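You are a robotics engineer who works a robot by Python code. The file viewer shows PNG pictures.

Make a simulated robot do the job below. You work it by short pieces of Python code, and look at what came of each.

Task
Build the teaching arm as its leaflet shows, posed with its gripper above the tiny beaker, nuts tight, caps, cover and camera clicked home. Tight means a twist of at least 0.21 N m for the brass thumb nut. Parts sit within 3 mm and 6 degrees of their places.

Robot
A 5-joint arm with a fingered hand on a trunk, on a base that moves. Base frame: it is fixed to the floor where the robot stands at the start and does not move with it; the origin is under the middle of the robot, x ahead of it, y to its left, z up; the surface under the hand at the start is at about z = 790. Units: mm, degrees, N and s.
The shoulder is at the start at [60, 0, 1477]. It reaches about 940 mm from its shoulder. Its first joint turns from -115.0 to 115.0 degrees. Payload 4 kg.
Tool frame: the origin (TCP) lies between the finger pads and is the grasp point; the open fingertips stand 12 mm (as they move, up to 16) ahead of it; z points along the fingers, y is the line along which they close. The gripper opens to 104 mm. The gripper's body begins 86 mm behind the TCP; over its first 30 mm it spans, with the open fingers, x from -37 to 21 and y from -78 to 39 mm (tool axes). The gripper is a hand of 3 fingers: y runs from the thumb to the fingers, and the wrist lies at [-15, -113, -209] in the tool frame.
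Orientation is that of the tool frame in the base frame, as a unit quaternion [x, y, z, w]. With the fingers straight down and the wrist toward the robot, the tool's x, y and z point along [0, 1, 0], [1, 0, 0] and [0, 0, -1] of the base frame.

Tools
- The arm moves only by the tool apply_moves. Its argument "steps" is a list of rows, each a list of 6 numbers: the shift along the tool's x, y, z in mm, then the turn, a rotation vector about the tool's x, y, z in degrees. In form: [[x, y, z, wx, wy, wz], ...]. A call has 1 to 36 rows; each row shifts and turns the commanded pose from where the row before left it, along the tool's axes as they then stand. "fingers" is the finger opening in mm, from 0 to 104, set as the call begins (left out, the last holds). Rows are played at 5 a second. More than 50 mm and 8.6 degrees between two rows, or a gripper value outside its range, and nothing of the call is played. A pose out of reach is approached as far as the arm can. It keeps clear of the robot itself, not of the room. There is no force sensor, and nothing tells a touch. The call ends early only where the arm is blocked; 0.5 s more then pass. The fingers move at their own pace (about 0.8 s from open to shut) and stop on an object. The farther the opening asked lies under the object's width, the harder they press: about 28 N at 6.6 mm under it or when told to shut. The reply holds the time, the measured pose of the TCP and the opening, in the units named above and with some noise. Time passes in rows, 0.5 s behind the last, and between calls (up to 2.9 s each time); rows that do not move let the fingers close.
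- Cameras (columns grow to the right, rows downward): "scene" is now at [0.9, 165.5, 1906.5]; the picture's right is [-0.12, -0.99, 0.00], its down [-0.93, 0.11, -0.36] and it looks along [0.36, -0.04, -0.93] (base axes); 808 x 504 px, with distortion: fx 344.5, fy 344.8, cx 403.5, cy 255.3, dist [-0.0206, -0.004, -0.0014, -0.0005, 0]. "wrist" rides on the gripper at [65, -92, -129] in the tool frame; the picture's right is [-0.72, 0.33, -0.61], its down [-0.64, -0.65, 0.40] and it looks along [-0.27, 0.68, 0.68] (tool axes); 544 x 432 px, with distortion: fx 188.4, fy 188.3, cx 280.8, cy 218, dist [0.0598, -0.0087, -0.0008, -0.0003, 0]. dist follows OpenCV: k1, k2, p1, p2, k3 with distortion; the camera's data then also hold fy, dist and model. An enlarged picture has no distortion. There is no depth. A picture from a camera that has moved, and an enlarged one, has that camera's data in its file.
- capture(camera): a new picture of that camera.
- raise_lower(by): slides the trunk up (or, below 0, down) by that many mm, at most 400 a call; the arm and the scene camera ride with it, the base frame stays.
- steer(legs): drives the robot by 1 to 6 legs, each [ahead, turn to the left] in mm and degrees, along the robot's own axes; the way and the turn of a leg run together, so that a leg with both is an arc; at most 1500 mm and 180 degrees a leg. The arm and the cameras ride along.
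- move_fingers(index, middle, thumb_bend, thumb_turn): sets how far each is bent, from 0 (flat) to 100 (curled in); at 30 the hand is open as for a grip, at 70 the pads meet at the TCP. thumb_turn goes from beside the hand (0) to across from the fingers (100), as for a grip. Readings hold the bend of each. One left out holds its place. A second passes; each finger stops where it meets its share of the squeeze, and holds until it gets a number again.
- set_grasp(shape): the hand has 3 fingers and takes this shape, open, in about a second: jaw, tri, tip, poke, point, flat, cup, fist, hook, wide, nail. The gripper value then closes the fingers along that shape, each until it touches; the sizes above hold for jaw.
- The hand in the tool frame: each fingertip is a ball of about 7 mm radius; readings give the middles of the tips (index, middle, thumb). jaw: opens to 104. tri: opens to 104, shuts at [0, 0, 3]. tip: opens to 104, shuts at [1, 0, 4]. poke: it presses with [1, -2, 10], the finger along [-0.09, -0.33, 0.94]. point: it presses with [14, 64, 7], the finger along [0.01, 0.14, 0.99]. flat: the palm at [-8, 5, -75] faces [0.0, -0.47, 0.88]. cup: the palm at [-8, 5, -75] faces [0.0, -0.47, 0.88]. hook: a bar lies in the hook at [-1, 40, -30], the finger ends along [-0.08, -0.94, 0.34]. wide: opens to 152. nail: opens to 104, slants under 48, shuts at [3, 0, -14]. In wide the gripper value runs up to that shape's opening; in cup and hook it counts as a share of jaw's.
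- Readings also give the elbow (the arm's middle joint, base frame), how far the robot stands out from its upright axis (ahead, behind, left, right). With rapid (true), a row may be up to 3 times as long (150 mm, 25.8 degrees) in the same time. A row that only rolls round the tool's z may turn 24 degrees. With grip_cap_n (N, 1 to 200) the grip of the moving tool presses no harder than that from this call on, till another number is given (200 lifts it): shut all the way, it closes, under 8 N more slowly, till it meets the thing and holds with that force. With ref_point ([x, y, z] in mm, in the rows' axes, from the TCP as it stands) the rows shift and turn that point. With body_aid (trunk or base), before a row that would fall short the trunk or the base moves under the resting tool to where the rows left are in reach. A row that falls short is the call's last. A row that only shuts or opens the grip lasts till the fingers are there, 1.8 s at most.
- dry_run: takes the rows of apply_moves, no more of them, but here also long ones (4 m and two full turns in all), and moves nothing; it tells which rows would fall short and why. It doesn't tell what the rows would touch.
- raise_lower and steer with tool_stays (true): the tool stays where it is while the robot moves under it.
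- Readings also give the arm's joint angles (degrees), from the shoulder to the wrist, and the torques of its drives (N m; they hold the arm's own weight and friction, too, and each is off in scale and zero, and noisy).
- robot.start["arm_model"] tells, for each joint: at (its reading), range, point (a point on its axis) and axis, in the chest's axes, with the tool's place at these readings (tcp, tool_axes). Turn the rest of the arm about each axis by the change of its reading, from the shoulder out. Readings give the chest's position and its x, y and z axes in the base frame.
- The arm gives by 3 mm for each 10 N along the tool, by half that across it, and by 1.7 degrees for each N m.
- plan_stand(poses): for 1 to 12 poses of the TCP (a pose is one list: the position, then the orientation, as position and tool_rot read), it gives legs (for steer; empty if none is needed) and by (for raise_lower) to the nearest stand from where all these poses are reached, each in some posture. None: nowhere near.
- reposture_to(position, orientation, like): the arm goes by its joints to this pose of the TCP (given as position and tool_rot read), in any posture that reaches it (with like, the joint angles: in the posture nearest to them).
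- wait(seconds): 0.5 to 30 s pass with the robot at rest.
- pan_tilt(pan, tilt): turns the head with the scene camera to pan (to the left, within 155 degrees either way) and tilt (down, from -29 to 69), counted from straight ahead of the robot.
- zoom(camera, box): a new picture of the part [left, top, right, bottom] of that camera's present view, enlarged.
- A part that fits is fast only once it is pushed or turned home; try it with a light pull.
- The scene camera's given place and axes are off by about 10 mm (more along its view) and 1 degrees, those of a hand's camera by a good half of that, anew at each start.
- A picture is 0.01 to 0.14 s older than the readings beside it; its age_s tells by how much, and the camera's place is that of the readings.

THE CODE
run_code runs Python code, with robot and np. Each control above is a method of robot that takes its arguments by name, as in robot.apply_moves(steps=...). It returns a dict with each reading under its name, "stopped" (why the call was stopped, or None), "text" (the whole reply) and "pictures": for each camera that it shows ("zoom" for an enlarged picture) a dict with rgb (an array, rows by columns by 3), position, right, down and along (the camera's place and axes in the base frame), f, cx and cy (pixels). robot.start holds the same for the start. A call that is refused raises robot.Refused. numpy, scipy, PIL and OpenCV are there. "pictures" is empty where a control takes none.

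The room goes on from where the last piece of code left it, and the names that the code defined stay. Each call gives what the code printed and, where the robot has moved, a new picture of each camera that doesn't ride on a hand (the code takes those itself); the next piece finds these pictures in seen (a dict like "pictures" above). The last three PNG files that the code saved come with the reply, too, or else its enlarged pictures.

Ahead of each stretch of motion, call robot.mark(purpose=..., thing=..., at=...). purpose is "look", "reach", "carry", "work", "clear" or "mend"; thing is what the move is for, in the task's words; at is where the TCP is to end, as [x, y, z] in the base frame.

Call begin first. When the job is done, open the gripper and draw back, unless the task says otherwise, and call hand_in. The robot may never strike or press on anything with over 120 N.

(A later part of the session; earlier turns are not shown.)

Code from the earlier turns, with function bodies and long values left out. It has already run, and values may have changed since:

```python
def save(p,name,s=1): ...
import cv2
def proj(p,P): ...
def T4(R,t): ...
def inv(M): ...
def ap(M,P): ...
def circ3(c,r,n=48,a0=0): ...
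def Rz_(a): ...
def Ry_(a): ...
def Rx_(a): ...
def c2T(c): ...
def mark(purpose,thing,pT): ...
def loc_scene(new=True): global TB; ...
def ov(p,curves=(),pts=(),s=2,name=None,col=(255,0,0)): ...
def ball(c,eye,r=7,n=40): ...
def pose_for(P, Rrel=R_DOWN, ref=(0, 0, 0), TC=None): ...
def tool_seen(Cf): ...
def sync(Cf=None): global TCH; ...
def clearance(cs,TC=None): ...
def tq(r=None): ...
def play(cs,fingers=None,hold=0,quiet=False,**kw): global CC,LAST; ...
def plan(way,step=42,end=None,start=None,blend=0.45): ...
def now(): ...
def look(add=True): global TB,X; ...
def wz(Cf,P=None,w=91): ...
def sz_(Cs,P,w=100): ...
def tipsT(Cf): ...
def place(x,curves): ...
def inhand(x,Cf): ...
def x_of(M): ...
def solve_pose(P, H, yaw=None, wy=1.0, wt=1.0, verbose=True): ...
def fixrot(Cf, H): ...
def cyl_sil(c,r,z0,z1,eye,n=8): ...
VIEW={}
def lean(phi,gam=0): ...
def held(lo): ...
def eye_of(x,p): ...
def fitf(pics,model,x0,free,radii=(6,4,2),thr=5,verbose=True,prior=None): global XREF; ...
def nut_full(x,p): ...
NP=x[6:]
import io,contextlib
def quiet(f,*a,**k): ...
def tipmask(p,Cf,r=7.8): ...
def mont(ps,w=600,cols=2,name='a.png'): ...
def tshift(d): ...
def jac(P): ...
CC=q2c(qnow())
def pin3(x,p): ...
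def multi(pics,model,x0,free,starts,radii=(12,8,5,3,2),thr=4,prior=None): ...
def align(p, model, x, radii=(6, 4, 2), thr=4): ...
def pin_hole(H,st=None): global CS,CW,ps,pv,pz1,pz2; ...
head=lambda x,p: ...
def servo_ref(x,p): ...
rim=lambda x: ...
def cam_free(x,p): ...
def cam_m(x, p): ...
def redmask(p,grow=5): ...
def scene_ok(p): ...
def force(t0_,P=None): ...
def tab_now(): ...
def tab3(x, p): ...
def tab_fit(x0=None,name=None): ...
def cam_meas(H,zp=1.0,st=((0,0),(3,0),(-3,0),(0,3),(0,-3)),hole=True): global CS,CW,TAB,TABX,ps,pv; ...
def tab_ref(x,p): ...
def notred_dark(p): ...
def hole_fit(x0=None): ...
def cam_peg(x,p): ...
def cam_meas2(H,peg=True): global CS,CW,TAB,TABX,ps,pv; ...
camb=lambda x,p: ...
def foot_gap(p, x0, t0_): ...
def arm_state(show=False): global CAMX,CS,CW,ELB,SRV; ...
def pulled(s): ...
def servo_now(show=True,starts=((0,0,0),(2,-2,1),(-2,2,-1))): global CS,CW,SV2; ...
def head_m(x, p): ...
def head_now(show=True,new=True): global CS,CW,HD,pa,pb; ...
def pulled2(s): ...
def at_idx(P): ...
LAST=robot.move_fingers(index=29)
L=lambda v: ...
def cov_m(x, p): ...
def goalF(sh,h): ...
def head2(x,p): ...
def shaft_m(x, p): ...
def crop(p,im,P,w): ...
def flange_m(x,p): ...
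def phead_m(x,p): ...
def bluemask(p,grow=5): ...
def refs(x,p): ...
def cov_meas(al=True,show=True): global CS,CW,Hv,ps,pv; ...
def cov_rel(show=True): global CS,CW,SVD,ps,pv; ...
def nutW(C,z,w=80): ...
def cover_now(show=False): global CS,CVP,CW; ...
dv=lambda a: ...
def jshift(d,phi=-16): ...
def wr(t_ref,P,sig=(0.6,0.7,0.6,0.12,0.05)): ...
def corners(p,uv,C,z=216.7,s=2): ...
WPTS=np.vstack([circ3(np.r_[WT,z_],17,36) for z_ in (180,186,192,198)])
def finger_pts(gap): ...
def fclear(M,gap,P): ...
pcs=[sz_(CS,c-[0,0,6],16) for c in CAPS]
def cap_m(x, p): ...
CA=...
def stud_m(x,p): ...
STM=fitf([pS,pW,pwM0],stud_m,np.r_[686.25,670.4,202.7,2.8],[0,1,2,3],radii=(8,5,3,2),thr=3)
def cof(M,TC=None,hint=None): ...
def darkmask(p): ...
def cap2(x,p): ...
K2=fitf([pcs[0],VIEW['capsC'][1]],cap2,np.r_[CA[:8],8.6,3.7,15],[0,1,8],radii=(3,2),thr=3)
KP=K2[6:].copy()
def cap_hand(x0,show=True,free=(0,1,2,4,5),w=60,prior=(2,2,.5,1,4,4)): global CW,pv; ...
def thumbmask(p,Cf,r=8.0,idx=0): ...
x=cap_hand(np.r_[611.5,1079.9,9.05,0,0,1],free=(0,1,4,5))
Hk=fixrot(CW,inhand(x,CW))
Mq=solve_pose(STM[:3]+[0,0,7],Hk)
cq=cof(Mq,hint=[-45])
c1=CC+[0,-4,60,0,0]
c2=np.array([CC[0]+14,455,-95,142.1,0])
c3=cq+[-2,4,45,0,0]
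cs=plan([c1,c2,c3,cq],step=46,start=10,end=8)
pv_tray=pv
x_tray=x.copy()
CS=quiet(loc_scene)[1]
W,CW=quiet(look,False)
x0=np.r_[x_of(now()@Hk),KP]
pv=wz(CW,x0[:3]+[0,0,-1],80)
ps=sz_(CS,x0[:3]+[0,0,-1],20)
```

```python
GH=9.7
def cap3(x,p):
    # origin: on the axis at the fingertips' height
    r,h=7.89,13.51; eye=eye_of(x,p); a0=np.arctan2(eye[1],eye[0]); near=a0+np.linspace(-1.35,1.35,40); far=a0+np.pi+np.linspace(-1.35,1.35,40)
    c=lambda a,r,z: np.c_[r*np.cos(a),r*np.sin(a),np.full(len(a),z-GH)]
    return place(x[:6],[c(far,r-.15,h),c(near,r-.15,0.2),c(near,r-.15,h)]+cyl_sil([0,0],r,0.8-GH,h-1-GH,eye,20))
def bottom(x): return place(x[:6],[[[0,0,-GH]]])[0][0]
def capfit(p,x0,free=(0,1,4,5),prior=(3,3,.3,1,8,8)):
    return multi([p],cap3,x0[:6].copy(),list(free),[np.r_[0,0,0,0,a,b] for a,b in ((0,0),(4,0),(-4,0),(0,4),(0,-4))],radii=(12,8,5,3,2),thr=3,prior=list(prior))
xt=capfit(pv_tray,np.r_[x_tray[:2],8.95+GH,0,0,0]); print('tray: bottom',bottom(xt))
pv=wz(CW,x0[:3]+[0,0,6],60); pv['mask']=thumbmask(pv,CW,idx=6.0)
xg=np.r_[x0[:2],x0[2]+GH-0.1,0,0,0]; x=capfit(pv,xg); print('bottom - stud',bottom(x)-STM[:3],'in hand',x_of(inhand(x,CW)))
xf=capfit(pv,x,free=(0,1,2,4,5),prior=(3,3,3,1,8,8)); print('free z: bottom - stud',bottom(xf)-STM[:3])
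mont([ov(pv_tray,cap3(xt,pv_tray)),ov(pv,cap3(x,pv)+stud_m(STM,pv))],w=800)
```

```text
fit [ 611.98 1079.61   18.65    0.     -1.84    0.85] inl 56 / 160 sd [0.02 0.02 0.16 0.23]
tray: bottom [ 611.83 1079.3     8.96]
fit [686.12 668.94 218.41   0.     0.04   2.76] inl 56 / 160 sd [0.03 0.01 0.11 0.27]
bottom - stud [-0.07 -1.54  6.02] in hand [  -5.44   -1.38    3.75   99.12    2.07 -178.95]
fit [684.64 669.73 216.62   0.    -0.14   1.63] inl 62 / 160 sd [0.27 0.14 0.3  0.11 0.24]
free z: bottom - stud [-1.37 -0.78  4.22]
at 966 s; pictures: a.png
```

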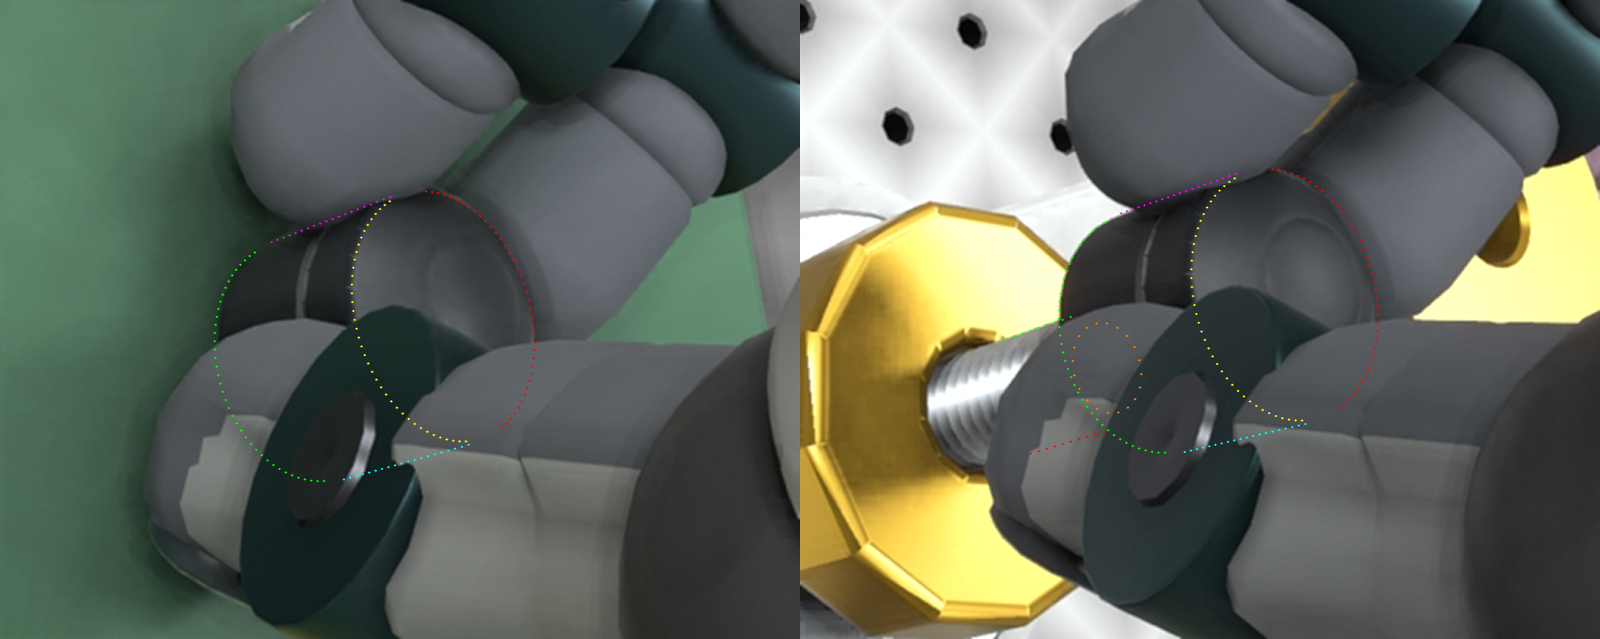

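```python
NM=fitf(VIEW['studM'][:2],nut_full,np.r_[685.73,670.49,190.4,24,0,0,NP],[0,1,2,3],radii=(6,4,2),thr=4)
def yellowonly(p,grow=6):
    im=p['rgb'].astype(int); m=(np.minimum(im[...,0],im[...,1])-im[...,2]>18)&(im[...,0]>im[...,1])
    return cv2.dilate(m.astype(np.uint8),np.ones((2*grow+1,)*2,np.uint8))==0
def cap_meas(ST_,N_,zin=None,show=True,w=76):
    global CW,pv,Hg
    W,CW=quiet(look,False); x0=x_of(now()@Hg); p=wz(CW,x0[:3]-[0,0,8],w)
    tm=thumbmask(p,CW,idx=6.0); m=np.zeros(tm.shape,np.uint8); cv2.fillConvexPoly(m,cv2.convexHull(proj(p,np.vstack([circ3(x0[:3]+[0,0,z_],9,24) for z_ in (-GH-.5,5)])).astype(np.int32)),1)
    p['mask']=tipmask(p,CW)|tm|(m>0); p=align(p,lambda x,p: nut_full(N_,p)+stud_m(ST_,p)[1:],None); p['mask']=tm; pv=p
    x=capfit(p,x0); xf=quiet(capfit,p,x,(0,1,2,4,5),(3,3,3,1,8,8))
    if show: ov(p,cap3(x,p)+stud_m(ST_,p)+nut_full(N_,p),name='a.png')
    print('bottom - stud',bottom(x)-ST_[:3],'tilt',x[4:6],'free z would give %.2f'%(xf[2]-x[2]),'in hand',x_of(inhand(x,CW))[:3]); Hg=inv(now())@T4(Rz_(x[3])@Rx_(x[4])@Ry_(x[5]),x[:3]); return x
Hg=fixrot(CW,inhand(x,CW)); x=cap_meas(STM,NM)
M=solve_pose(STM[:3]+[0,0,GH+2.2],Hg); print(cof(M),CC)
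```

```text
fit [685.53 670.82 188.68  23.47   0.     0.    14.52  14.49   5.08   9.09] inl 149 / 248 sd [0.04 0.02 0.06 0.28]
align [-0.52  0.08]
fit [685.62 669.34 218.41  -0.     0.16   1.5 ] inl 56 / 160 sd [0.04 0.02 0.15 0.35]
fit [684.75 669.79 217.44  -0.     0.04   1.59] inl 60 / 160 sd [0.31 0.16 0.35 0.17 0.36]
bottom - stud [-0.36 -1.12  6.02] tilt [0.16 1.5 ] free z would give -0.97 in hand [-5.92 -0.96  3.78]
part [685.73 670.49 214.6   -0.62  -0.     0.  ] hand tilt [-1.43  0.09]
[ -44.88  377.53 -115.67  143.06   -2.38] [ -44.7   372.41 -114.75  141.6    -2.93]
at 966 s; pictures: a.png
```

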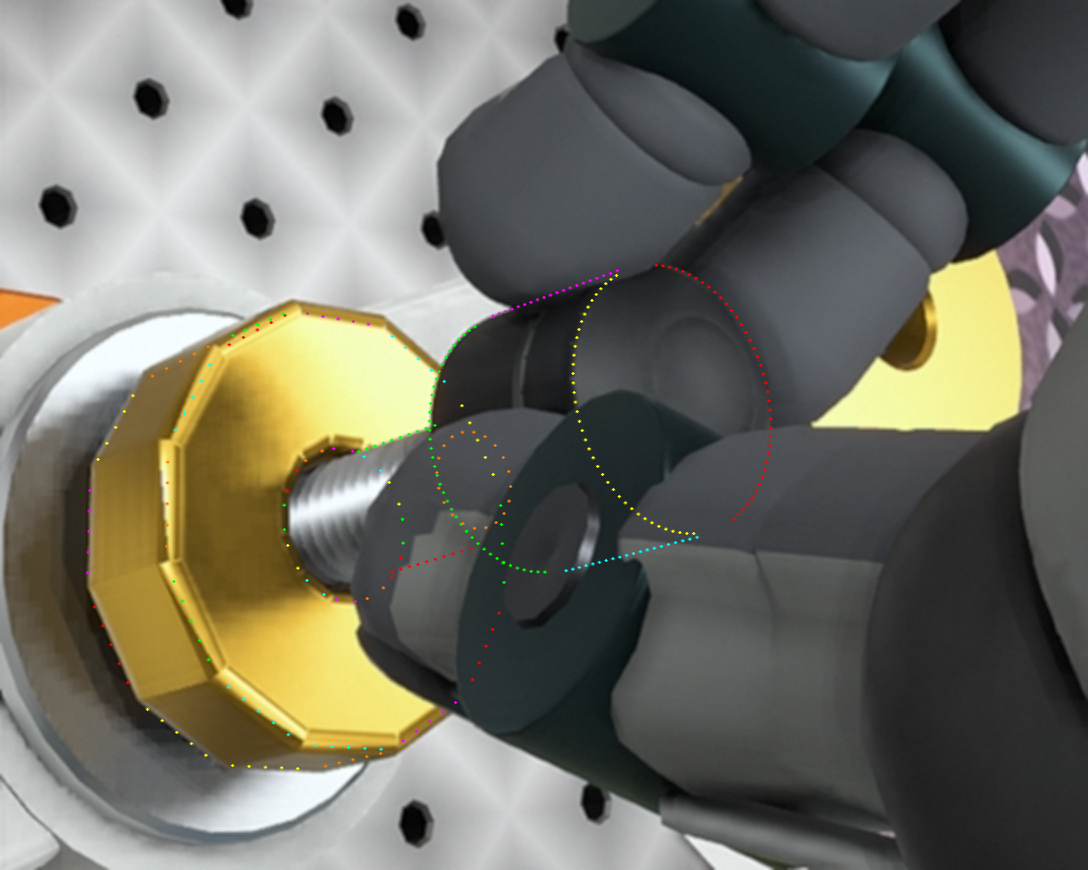

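```python
NM=multi(VIEW['studM'][:2],nut_full,np.r_[STM[:2],189.7,23.5,0,0,14.9,14.2,5.08,9.1],[2,3,6,7,8,9],[np.zeros(6)],radii=(4,3,2),thr=4)
mont([ov(p,nut_full(NM,p)) for p in VIEW['studM'][:2]],w=800,name='b.png')
x=cap_meas(STM,NM)
```

```text
fit [685.73 670.49 188.6   23.42   0.     0.    15.02  14.06   4.99   8.45] inl 205 / 248 sd [0.02 0.2  0.01 0.02 0.02 0.06]
align [-0.08 -0.03]
fit [686.21 669.07 218.38  -0.    -0.02   2.87] inl 55 / 160 sd [0.03 0.02 0.12 0.31]
fit [685.06 669.65 217.03  -0.    -0.12   2.13] inl 59 / 160 sd [0.28 0.14 0.31 0.14 0.34]
bottom - stud [-0.01 -1.42  5.99] tilt [-0.02  2.87] free z would give -1.34 in hand [-5.55 -1.41  3.75]
at 966 s; pictures: b.png, a.png
```

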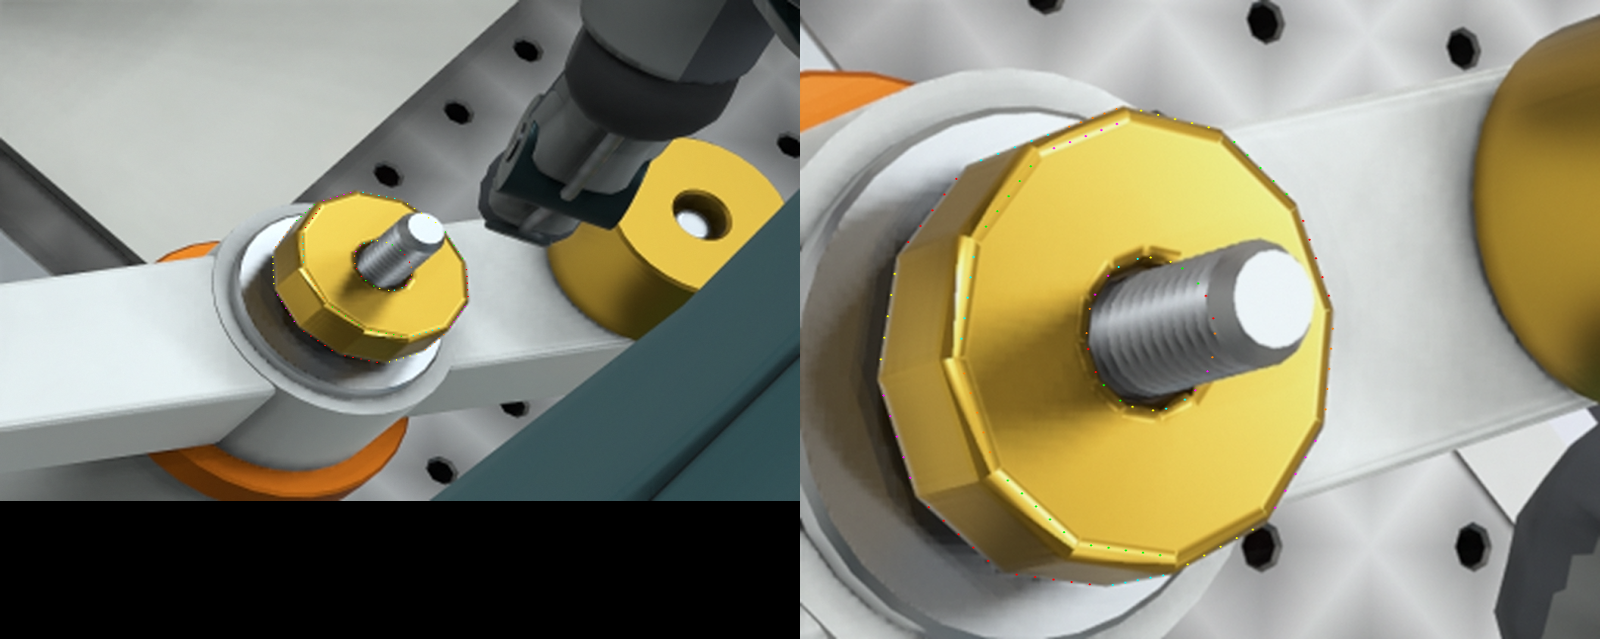

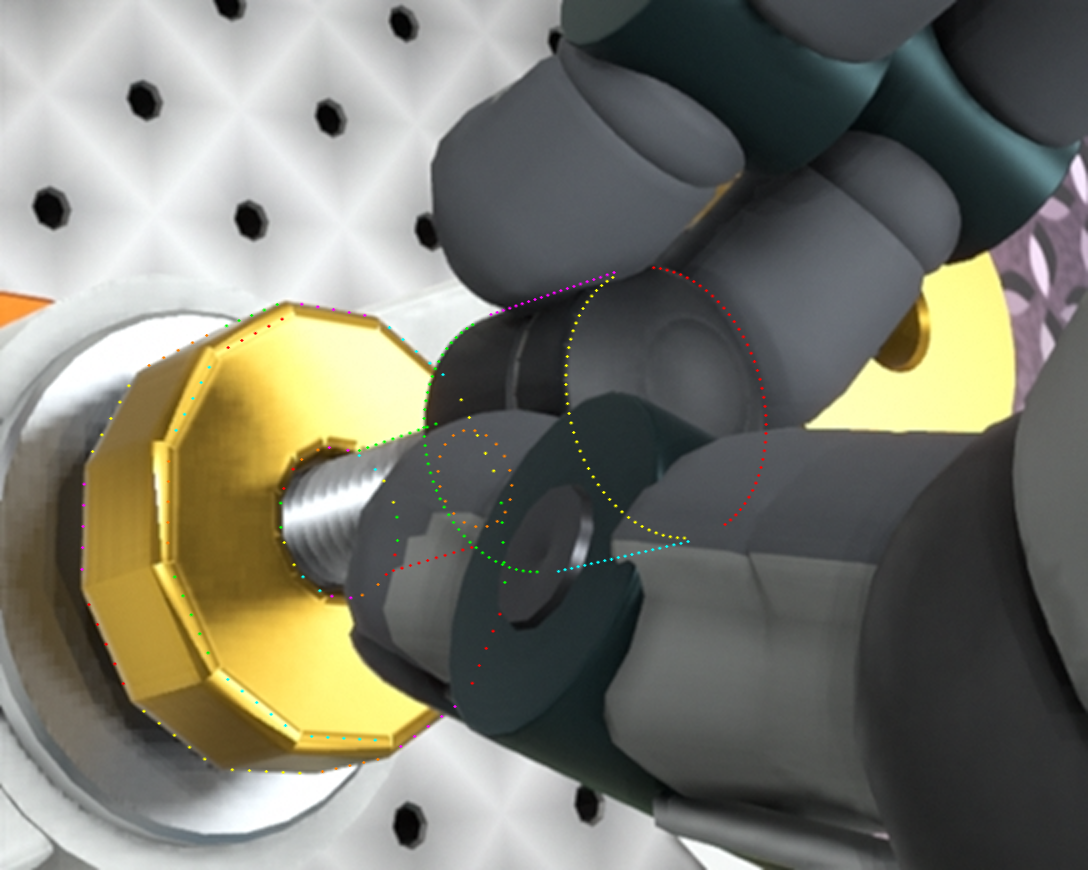

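```python
M=solve_pose(STM[:3]+[0,-0.25,GH+2.2],Hg@T4(Ry_(-0.6),[0,0,0])); c=cof(M)
play([CC,(CC+c)/2,c],quiet=True,hold=1); t0=tq().copy(); x=cap_meas(STM,NM); print(LAST['fingertips'])
```

```text
part [685.73 670.24 214.6   -0.5    0.    -0.  ] hand tilt [-1.49  0.88]
align [-0.13  0.05]
fit [686.2  670.7  214.64  -0.5   -0.31  -0.77] inl 59 / 160 sd [0.04 0.02 0.14 0.39]
fit [685.52 671.04 213.9   -0.5   -0.19  -1.22] inl 62 / 160 sd [0.26 0.14 0.31 0.12 0.3 ]
bottom - stud [0.6  0.16 2.24] tilt [-0.31 -0.77] free z would give -0.74 in hand [-5.61 -1.35  3.75]
[[6.0, 6.4, 4.4], [-11.0, 10.5, 4.8], [0.5, -15.0, 2.6]]
at 967 s; pictures: scene, a.png
```

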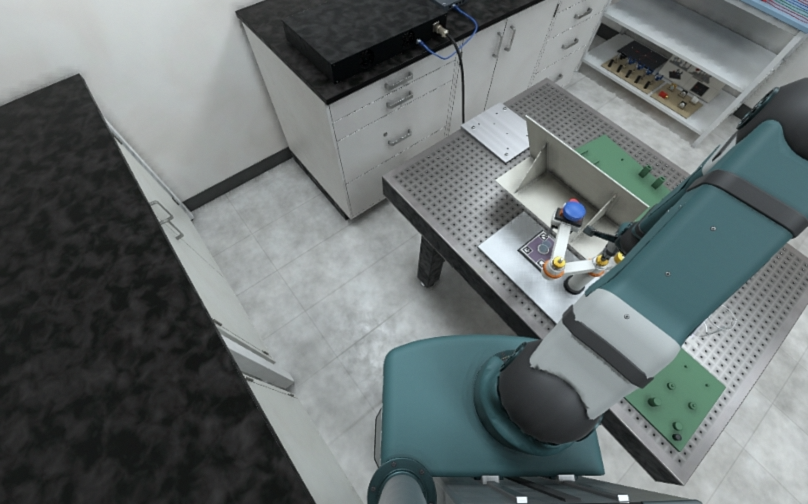

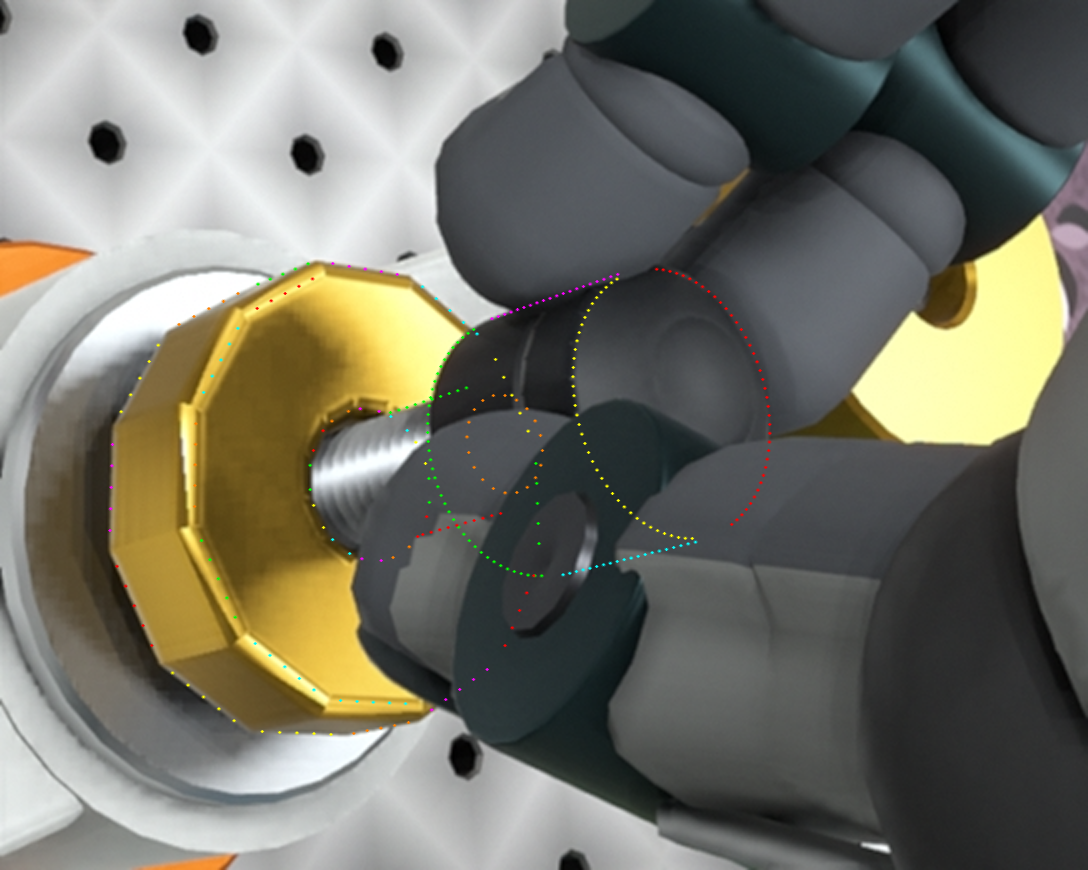

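```python
play([CC]+[cof(tshift(d)) for d in ([-0.35,-0.15,-1.2],[-0.4,-0.2,-2.6],[-0.4,-0.2,-4],[-0.4,-0.2,-5.4])],quiet=True,hold=1); print('F',force(t0),tq()-t0,LAST['fingertips']); x=cap_meas(STM,NM)
```

```text
F [-1.3  -0.12 -1.92] [ 0.03  0.51 -0.28  0.03  0.04] [[6.0, 6.4, 4.4], [-11.0, 10.5, 4.8], [0.5, -15.0, 2.6]]
align [-0.15  0.13]
fit [685.74 671.07 209.24  -0.48  -0.44  -0.92] inl 63 / 160 sd [0.03 0.02 0.13 0.39]
fit [684.6  671.66 207.92  -0.48  -0.32  -1.27] inl 64 / 160 sd [0.33 0.18 0.39 0.16 0.38]
bottom - stud [ 0.17  0.5  -3.16] tilt [-0.44 -0.92] free z would give -1.31 in hand [-5.61 -1.3   3.75]
at 968 s; pictures: scene, a.png
```

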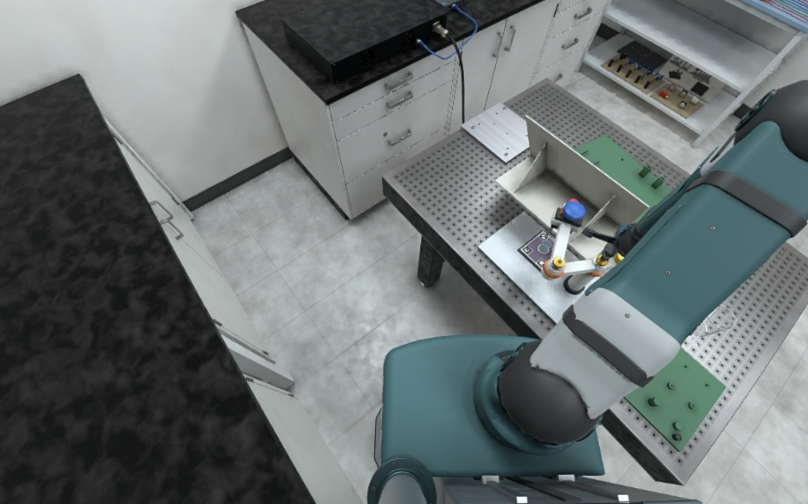

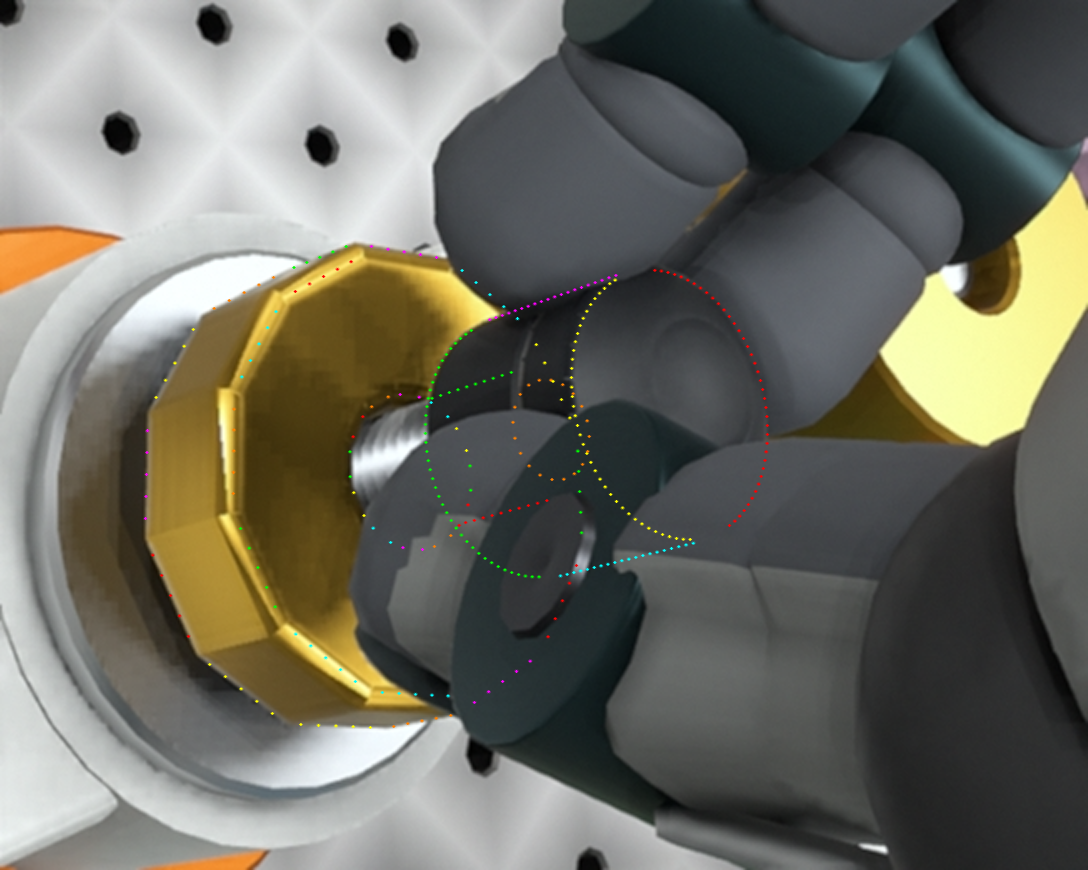

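```python
mark('work','cap',now()[:3,3]+[0,0,-10])
def cap_z(ST_,N_,zg,show=True,w=76):
    # on the stud: the axis is known, so the picture gives the cap's height
    global CW,pv
    W,CW=quiet(look,False); p=wz(CW,np.r_[ST_[:2],ST_[2]-4],w); tm=thumbmask(p,CW,idx=6.0)
    m=np.zeros(tm.shape,np.uint8); cv2.fillConvexPoly(m,cv2.convexHull(proj(p,np.vstack([circ3(np.r_[ST_[:2],zg+z_],9,24) for z_ in (-1,15)])).astype(np.int32)),1)
    p['mask']=tipmask(p,CW)|tm|(m>0); p=quiet(align,p,lambda x,p: nut_full(N_,p),None); p['mask']=tm; pv=p
    b_=io.StringIO()
    with contextlib.redirect_stdout(b_):
        x=multi([p],cap3,np.r_[ST_[:2],zg+GH,0,0,0],[0,1,2,4,5],[np.r_[0,0,z_,0,0,0] for z_ in (0,1,-1,2,-2)],radii=(10,6,4,2),thr=3,prior=[.03,.03,5,1,3,3])
    if show: ov(p,cap3(x,p)+nut_full(N_,p),name='a.png')
    print('bottom - stud',bottom(x)-ST_[:3],'tilt',x[4:6],'in hand',x_of(inhand(x,CW))[:3],'tool z %.2f'%tool_seen(CW)[2,3],b_.getvalue().split('inl')[1][:10]); return x
play([CC]+[cof(tshift(d)) for d in ([0,-0.2,-2],[0,-0.3,-4],[0,-0.3,-5.6])],quiet=True,hold=1,grip_cap_n=14.); print('F',force(t0),tq()-t0,LAST['fingertips'],LAST['finger_gap']); x=cap_z(STM,NM,194.2)
```

```text
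F [-1.87  0.17 -3.74] [ 0.21  1.22 -0.17  0.15 -0.02] [[7.2, 5.5, 4.7], [-11.0, 10.5, 4.8], [1.7, -12.5, 2.2]] 7.3
align [-0.17  0.13]
bottom - stud [ 0.51 -0.07 -7.13] tilt [-0.45 -2.97] in hand [-5.3  -0.97  3.22] tool z 208.27  51 / 160
at 969 s; pictures: scene, a.png
```

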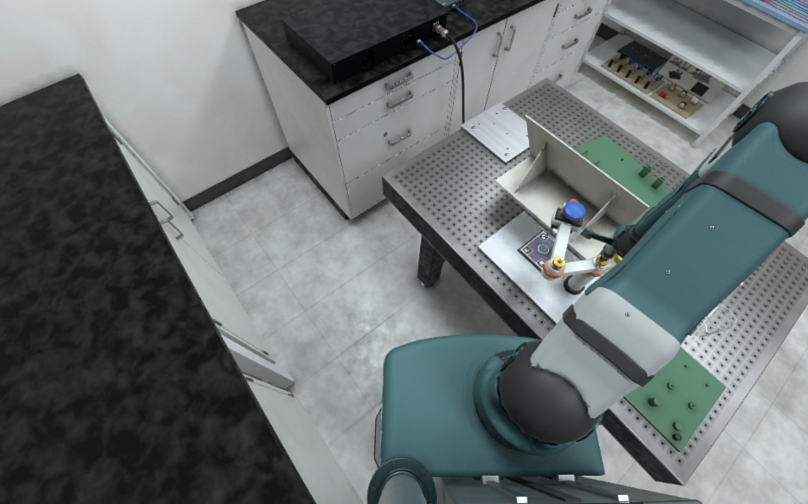

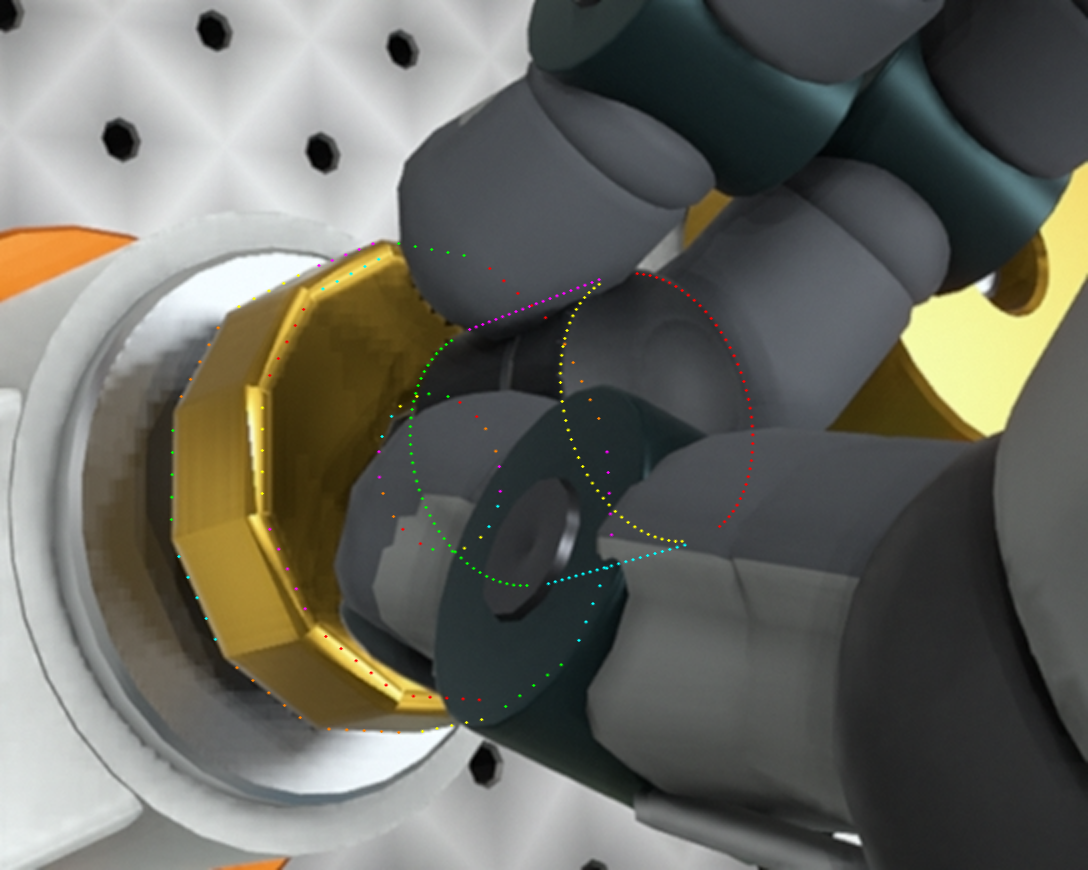

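```python
zc=0
def pz(steps,**k):
    global zc
    play([CC]+[cof(tshift([0,0,z_])) for z_ in steps],quiet=True,hold=1,**k); zc+=steps[-1]
    print('cmd %.1f'%zc,'F',force(t0),'Fz by joints',((tq()-t0)/jac(now()[:3,3])[:,2])[1:4],LAST['fingertips'],LAST['finger_gap'])
pz([-1.7,-3.4,-5],grip_cap_n=17.); x=cap_z(STM,NM,194.6)
```

```text
cmd -5.0 F [-0.97  2.53 -6.43] Fz by joints [-5.96 -4.75 -5.92] [[6.7, 4.0, 2.6], [-11.0, 10.5, 4.8], [0.5, -10.2, 1.2]] 6.8
align [-0.18  0.12]
bottom - stud [ 0.92  0.13 -7.35] tilt [ 0.94 -5.51] in hand [-5.42 -0.52  0.25] tool z 205.06  38 / 160
at 970 s; pictures: scene, a.png
```

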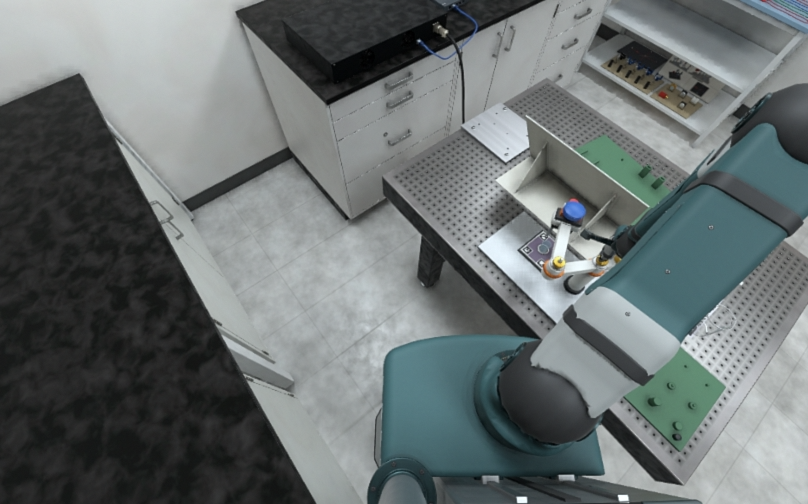

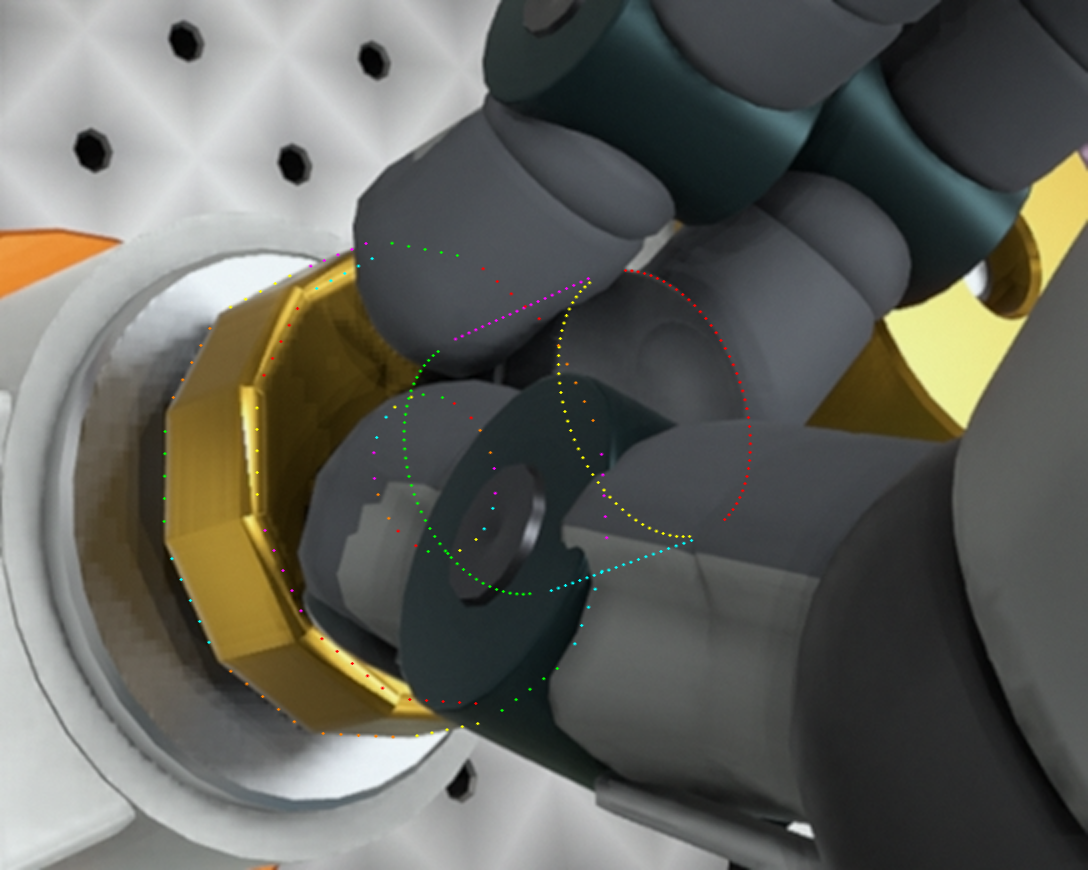

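```python
P0=now()[:3,3].copy()
play([CC]+[cof(tshift([0,0,z_])) for z_ in (1.5,3,10,20,26)],fingers=27,quiet=True,hold=1); print(LAST['fingertips'],LAST['bend'])
def cap_free(ST_,zg,show=True,name='a.png'):
    # the cap alone on its stud, from both cameras
    global CW,CS,pv,ps
    W,CW=quiet(look,False); CS=quiet(loc_scene)[1]; P=np.r_[ST_[:2],ST_[2]-4]
    pv=wz(CW,P,70); pv['mask']=tipmask(pv,CW)|thumbmask(pv,CW); ps=sz_(CS,P,16); ps['mask']=tipmask(ps,CW,9)|thumbmask(ps,CW,9); out=[]
    for p in (pv,ps):
        b_=io.StringIO()
        with contextlib.redirect_stdout(b_):
            x=multi([p],cap3,np.r_[ST_[:2],zg+GH,0,0,0],[0,1,2,4,5],[np.r_[0,0,z_,0,0,0] for z_ in (0,1,-1,2,-2)],radii=(10,6,4,2),thr=3,prior=[.03,.03,5,1,3,3])
        out.append(x); print('bottom - stud',bottom(x)-ST_[:3],'tilt',x[4:6],b_.getvalue().split('inl')[1][:10])
    if show: mont([ov(p,cap3(x,p)) for p,x in zip((pv,ps),out)],w=790,name=name)
    return out
o=cap_free(STM,195.5); print(tipsT(CW)); capM_before=(pv,ps)
```

```text
[[6.2, 20.5, 3.9], [-10.6, 22.0, 4.2], [-0.6, -21.1, 2.6]] [60.0, 59.0, 61.0, 100.0]
bottom - stud [ 0.09  0.13 -7.86] tilt [-0.7  -0.59]  108 / 160
bottom - stud [-0.01 -0.05 -8.48] tilt [-0.26  0.05]  10 / 160 
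[[666.24 656.14 223.49]
 [662.25 672.53 223.77]
 [706.35 669.   225.6 ]]
at 971 s; pictures: scene, a.png
```

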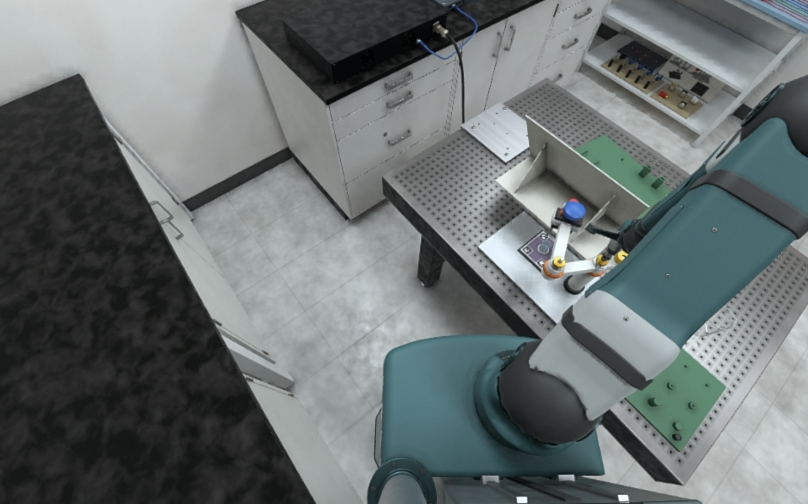

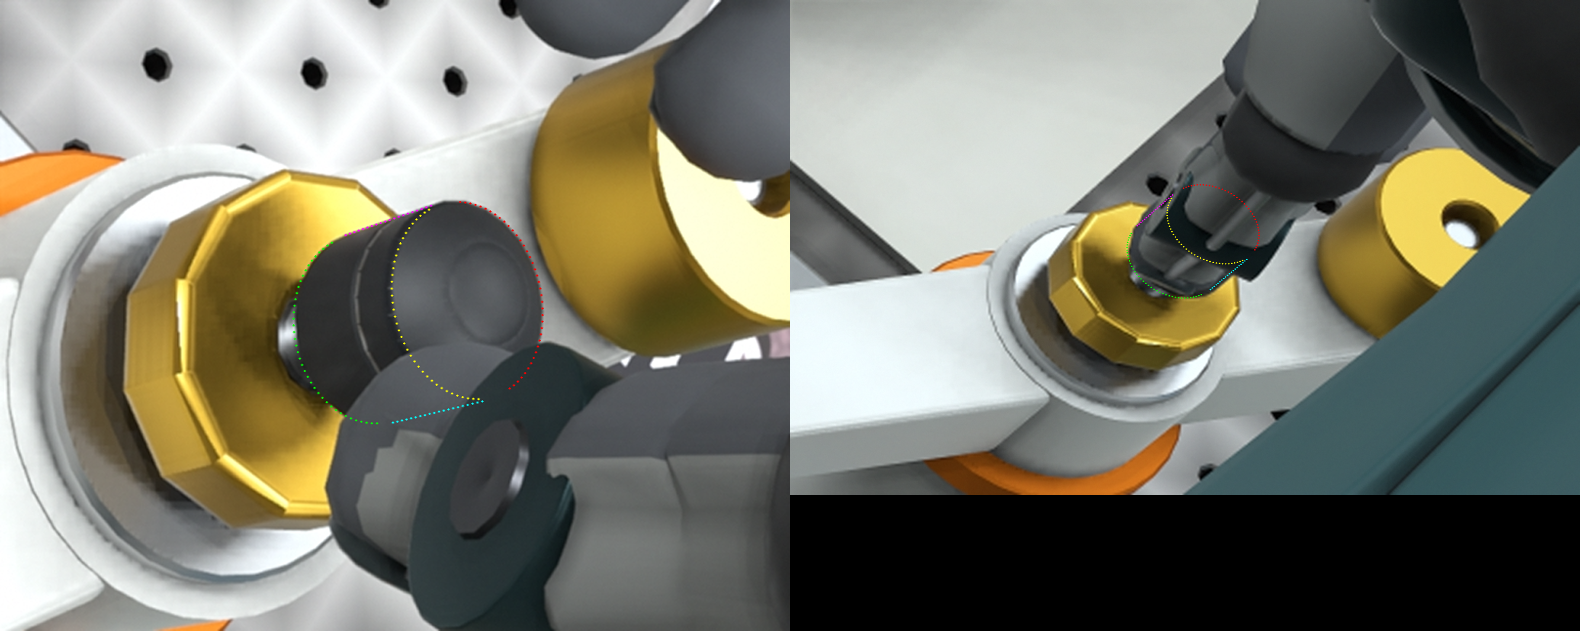

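```python
REFZ=np.array([-2.3,1.2,3.7])
def zpose(P): return pose_for(np.array(P,float),lean(0,-0.9),REFZ)
mark('work','cap',np.r_[STM[:2],212])
play([CC,cof(zpose(np.r_[STM[:2],222.5])),cof(zpose(np.r_[STM[:2],220.5]))],fingers=0,grip_cap_n=20.,hold=1,quiet=True); t0=tq().copy(); zc=0
W,CW=quiet(look,False); tp=tipsT(CW); print(LAST['fingertips'],tp-np.r_[STM[:2],0],np.hypot(*(tp[:,:2]-STM[:2]).T))
save(wz(CW,np.r_[STM[:2],208],80),'a.png',1.6)
```

```text
[[5.9, 10.2, 4.3], [-11.0, 6.4, 4.2], [0.2, -10.1, 2.6]] [[ -8.22  -9.1  219.55]
 [ -6.23   8.11 219.78]
 [ 11.38  -1.29 221.07]] [12.26 10.23 11.46]
at 972 s; pictures: scene, a.png
```

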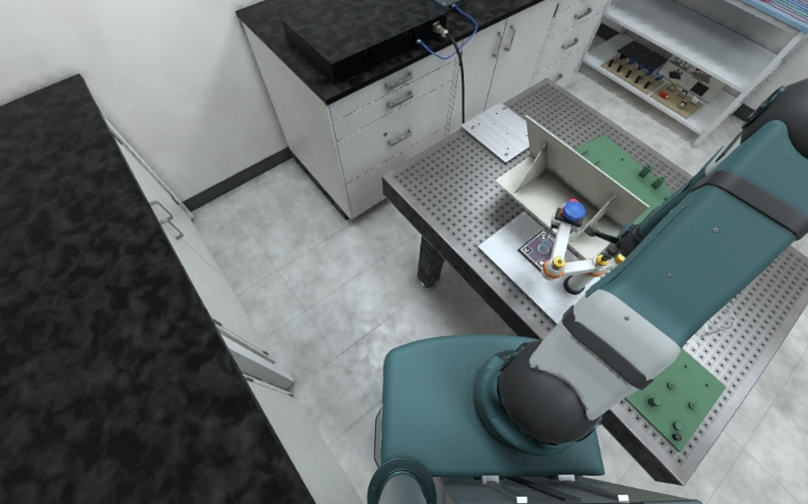

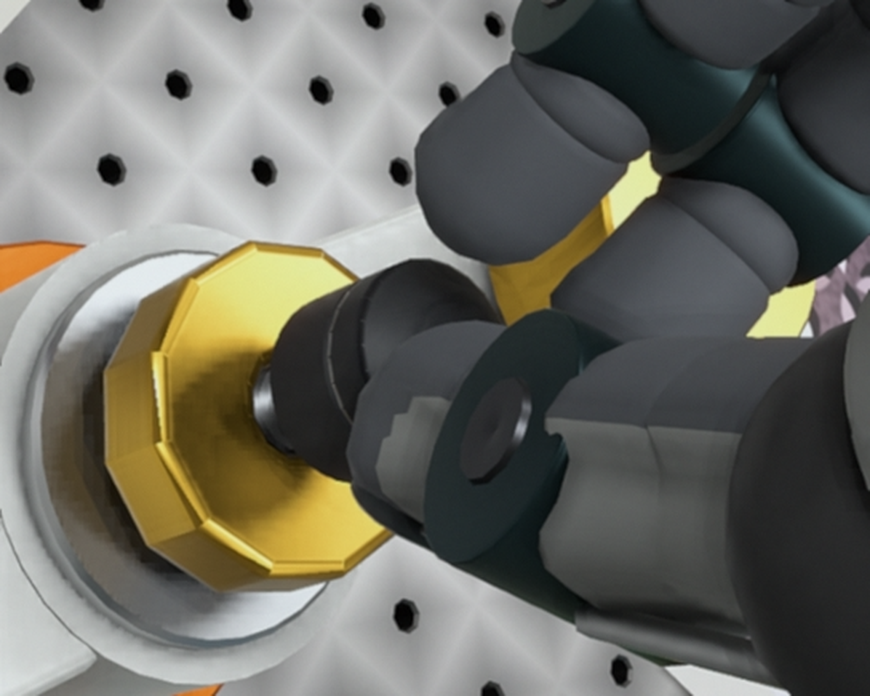

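```python
pz([-1,-3,-6,-9,-12],grip_cap_n=40.)
W,CW=quiet(look,False); tp=tipsT(CW); print(tp-np.r_[STM[:2],0],np.hypot(*(tp[:,:2]-STM[:2]).T))
save(wz(CW,np.r_[STM[:2],204],80),'a.png',1.6)
```

```text
cmd -12.0 F [ -2.13  -1.44 -12.41] Fz by joints [-10.88  -6.9  -10.03] [[5.4, 6.5, 4.0], [-11.8, -0.1, 3.3], [0.2, -2.3, 2.7]] 0.0
[[ -4.64  -8.   215.37]
 [  0.13   9.79 216.09]
 [  3.59  -1.91 216.52]] [9.25 9.8  4.07]
at 974 s; pictures: scene, a.png
```

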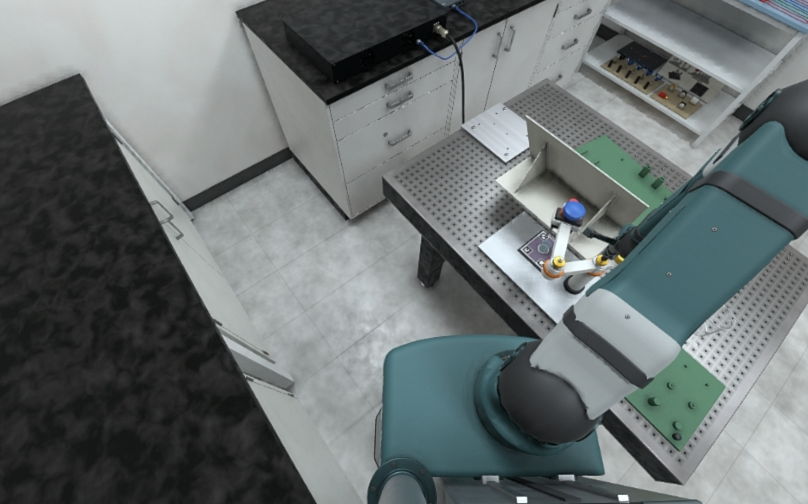

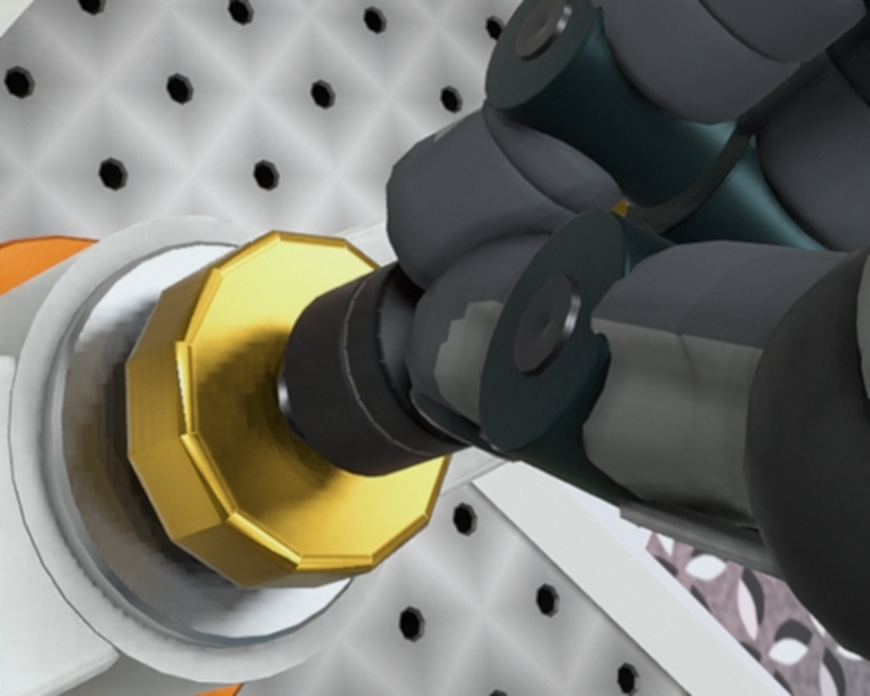

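```python
def cap_low(ST_,N_,zg,name='a.png'):
    # height of a cap under the pressing tips: its lower edge and sides, lined up on the nut
    global CW,pv
    W,CW=quiet(look,False); p=wz(CW,np.r_[ST_[:2],ST_[2]-6],70); tm=tipmask(p,CW)|thumbmask(p,CW)
    m=np.zeros(tm.shape,np.uint8); cv2.fillConvexPoly(m,cv2.convexHull(proj(p,np.vstack([circ3(np.r_[ST_[:2],zg+z_],8.6,24) for z_ in (-1,15)])).astype(np.int32)),1)
    p['mask']=tm|(m>0); b_=io.StringIO()
    with contextlib.redirect_stdout(b_):
        p=align(p,lambda x,p: nut_full(N_,p),None); p['mask']=tm; pv=p
        x=multi([p],cap3,np.r_[ST_[:2],zg+GH,0,0,0],[0,1,2,4,5],[np.r_[0,0,z_,0,0,0] for z_ in (0,1,-1)],radii=(8,6,4,2),thr=3,prior=[.03,.03,5,1,1,1])
    ov(p,cap3(x,p)+nut_full(N_,p),name=name); print('bottom - stud',bottom(x)-ST_[:3],'tilt',x[4:6],b_.getvalue().split('inl')[1][:10]); return x
x=cap_low(STM,NM,194)
pz([-2,-4]); x=cap_low(STM,NM,194,'b.png')
```

```text
bottom - stud [ 0.07 -0.04 -9.06] tilt [-0.15 -0.39]  88 / 160 
cmd -16.0 F [ -2.53  -1.77 -17.7 ] Fz by joints [-15.84 -11.03 -15.43] [[5.4, 6.5, 4.0], [-11.8, -0.1, 3.3], [0.1, -2.7, 0.6]] 0.0
bottom - stud [ 0.08 -0.03 -9.15] tilt [-0.19 -0.41]  93 / 160
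at 975 s; pictures: scene, a.png, b.png
```

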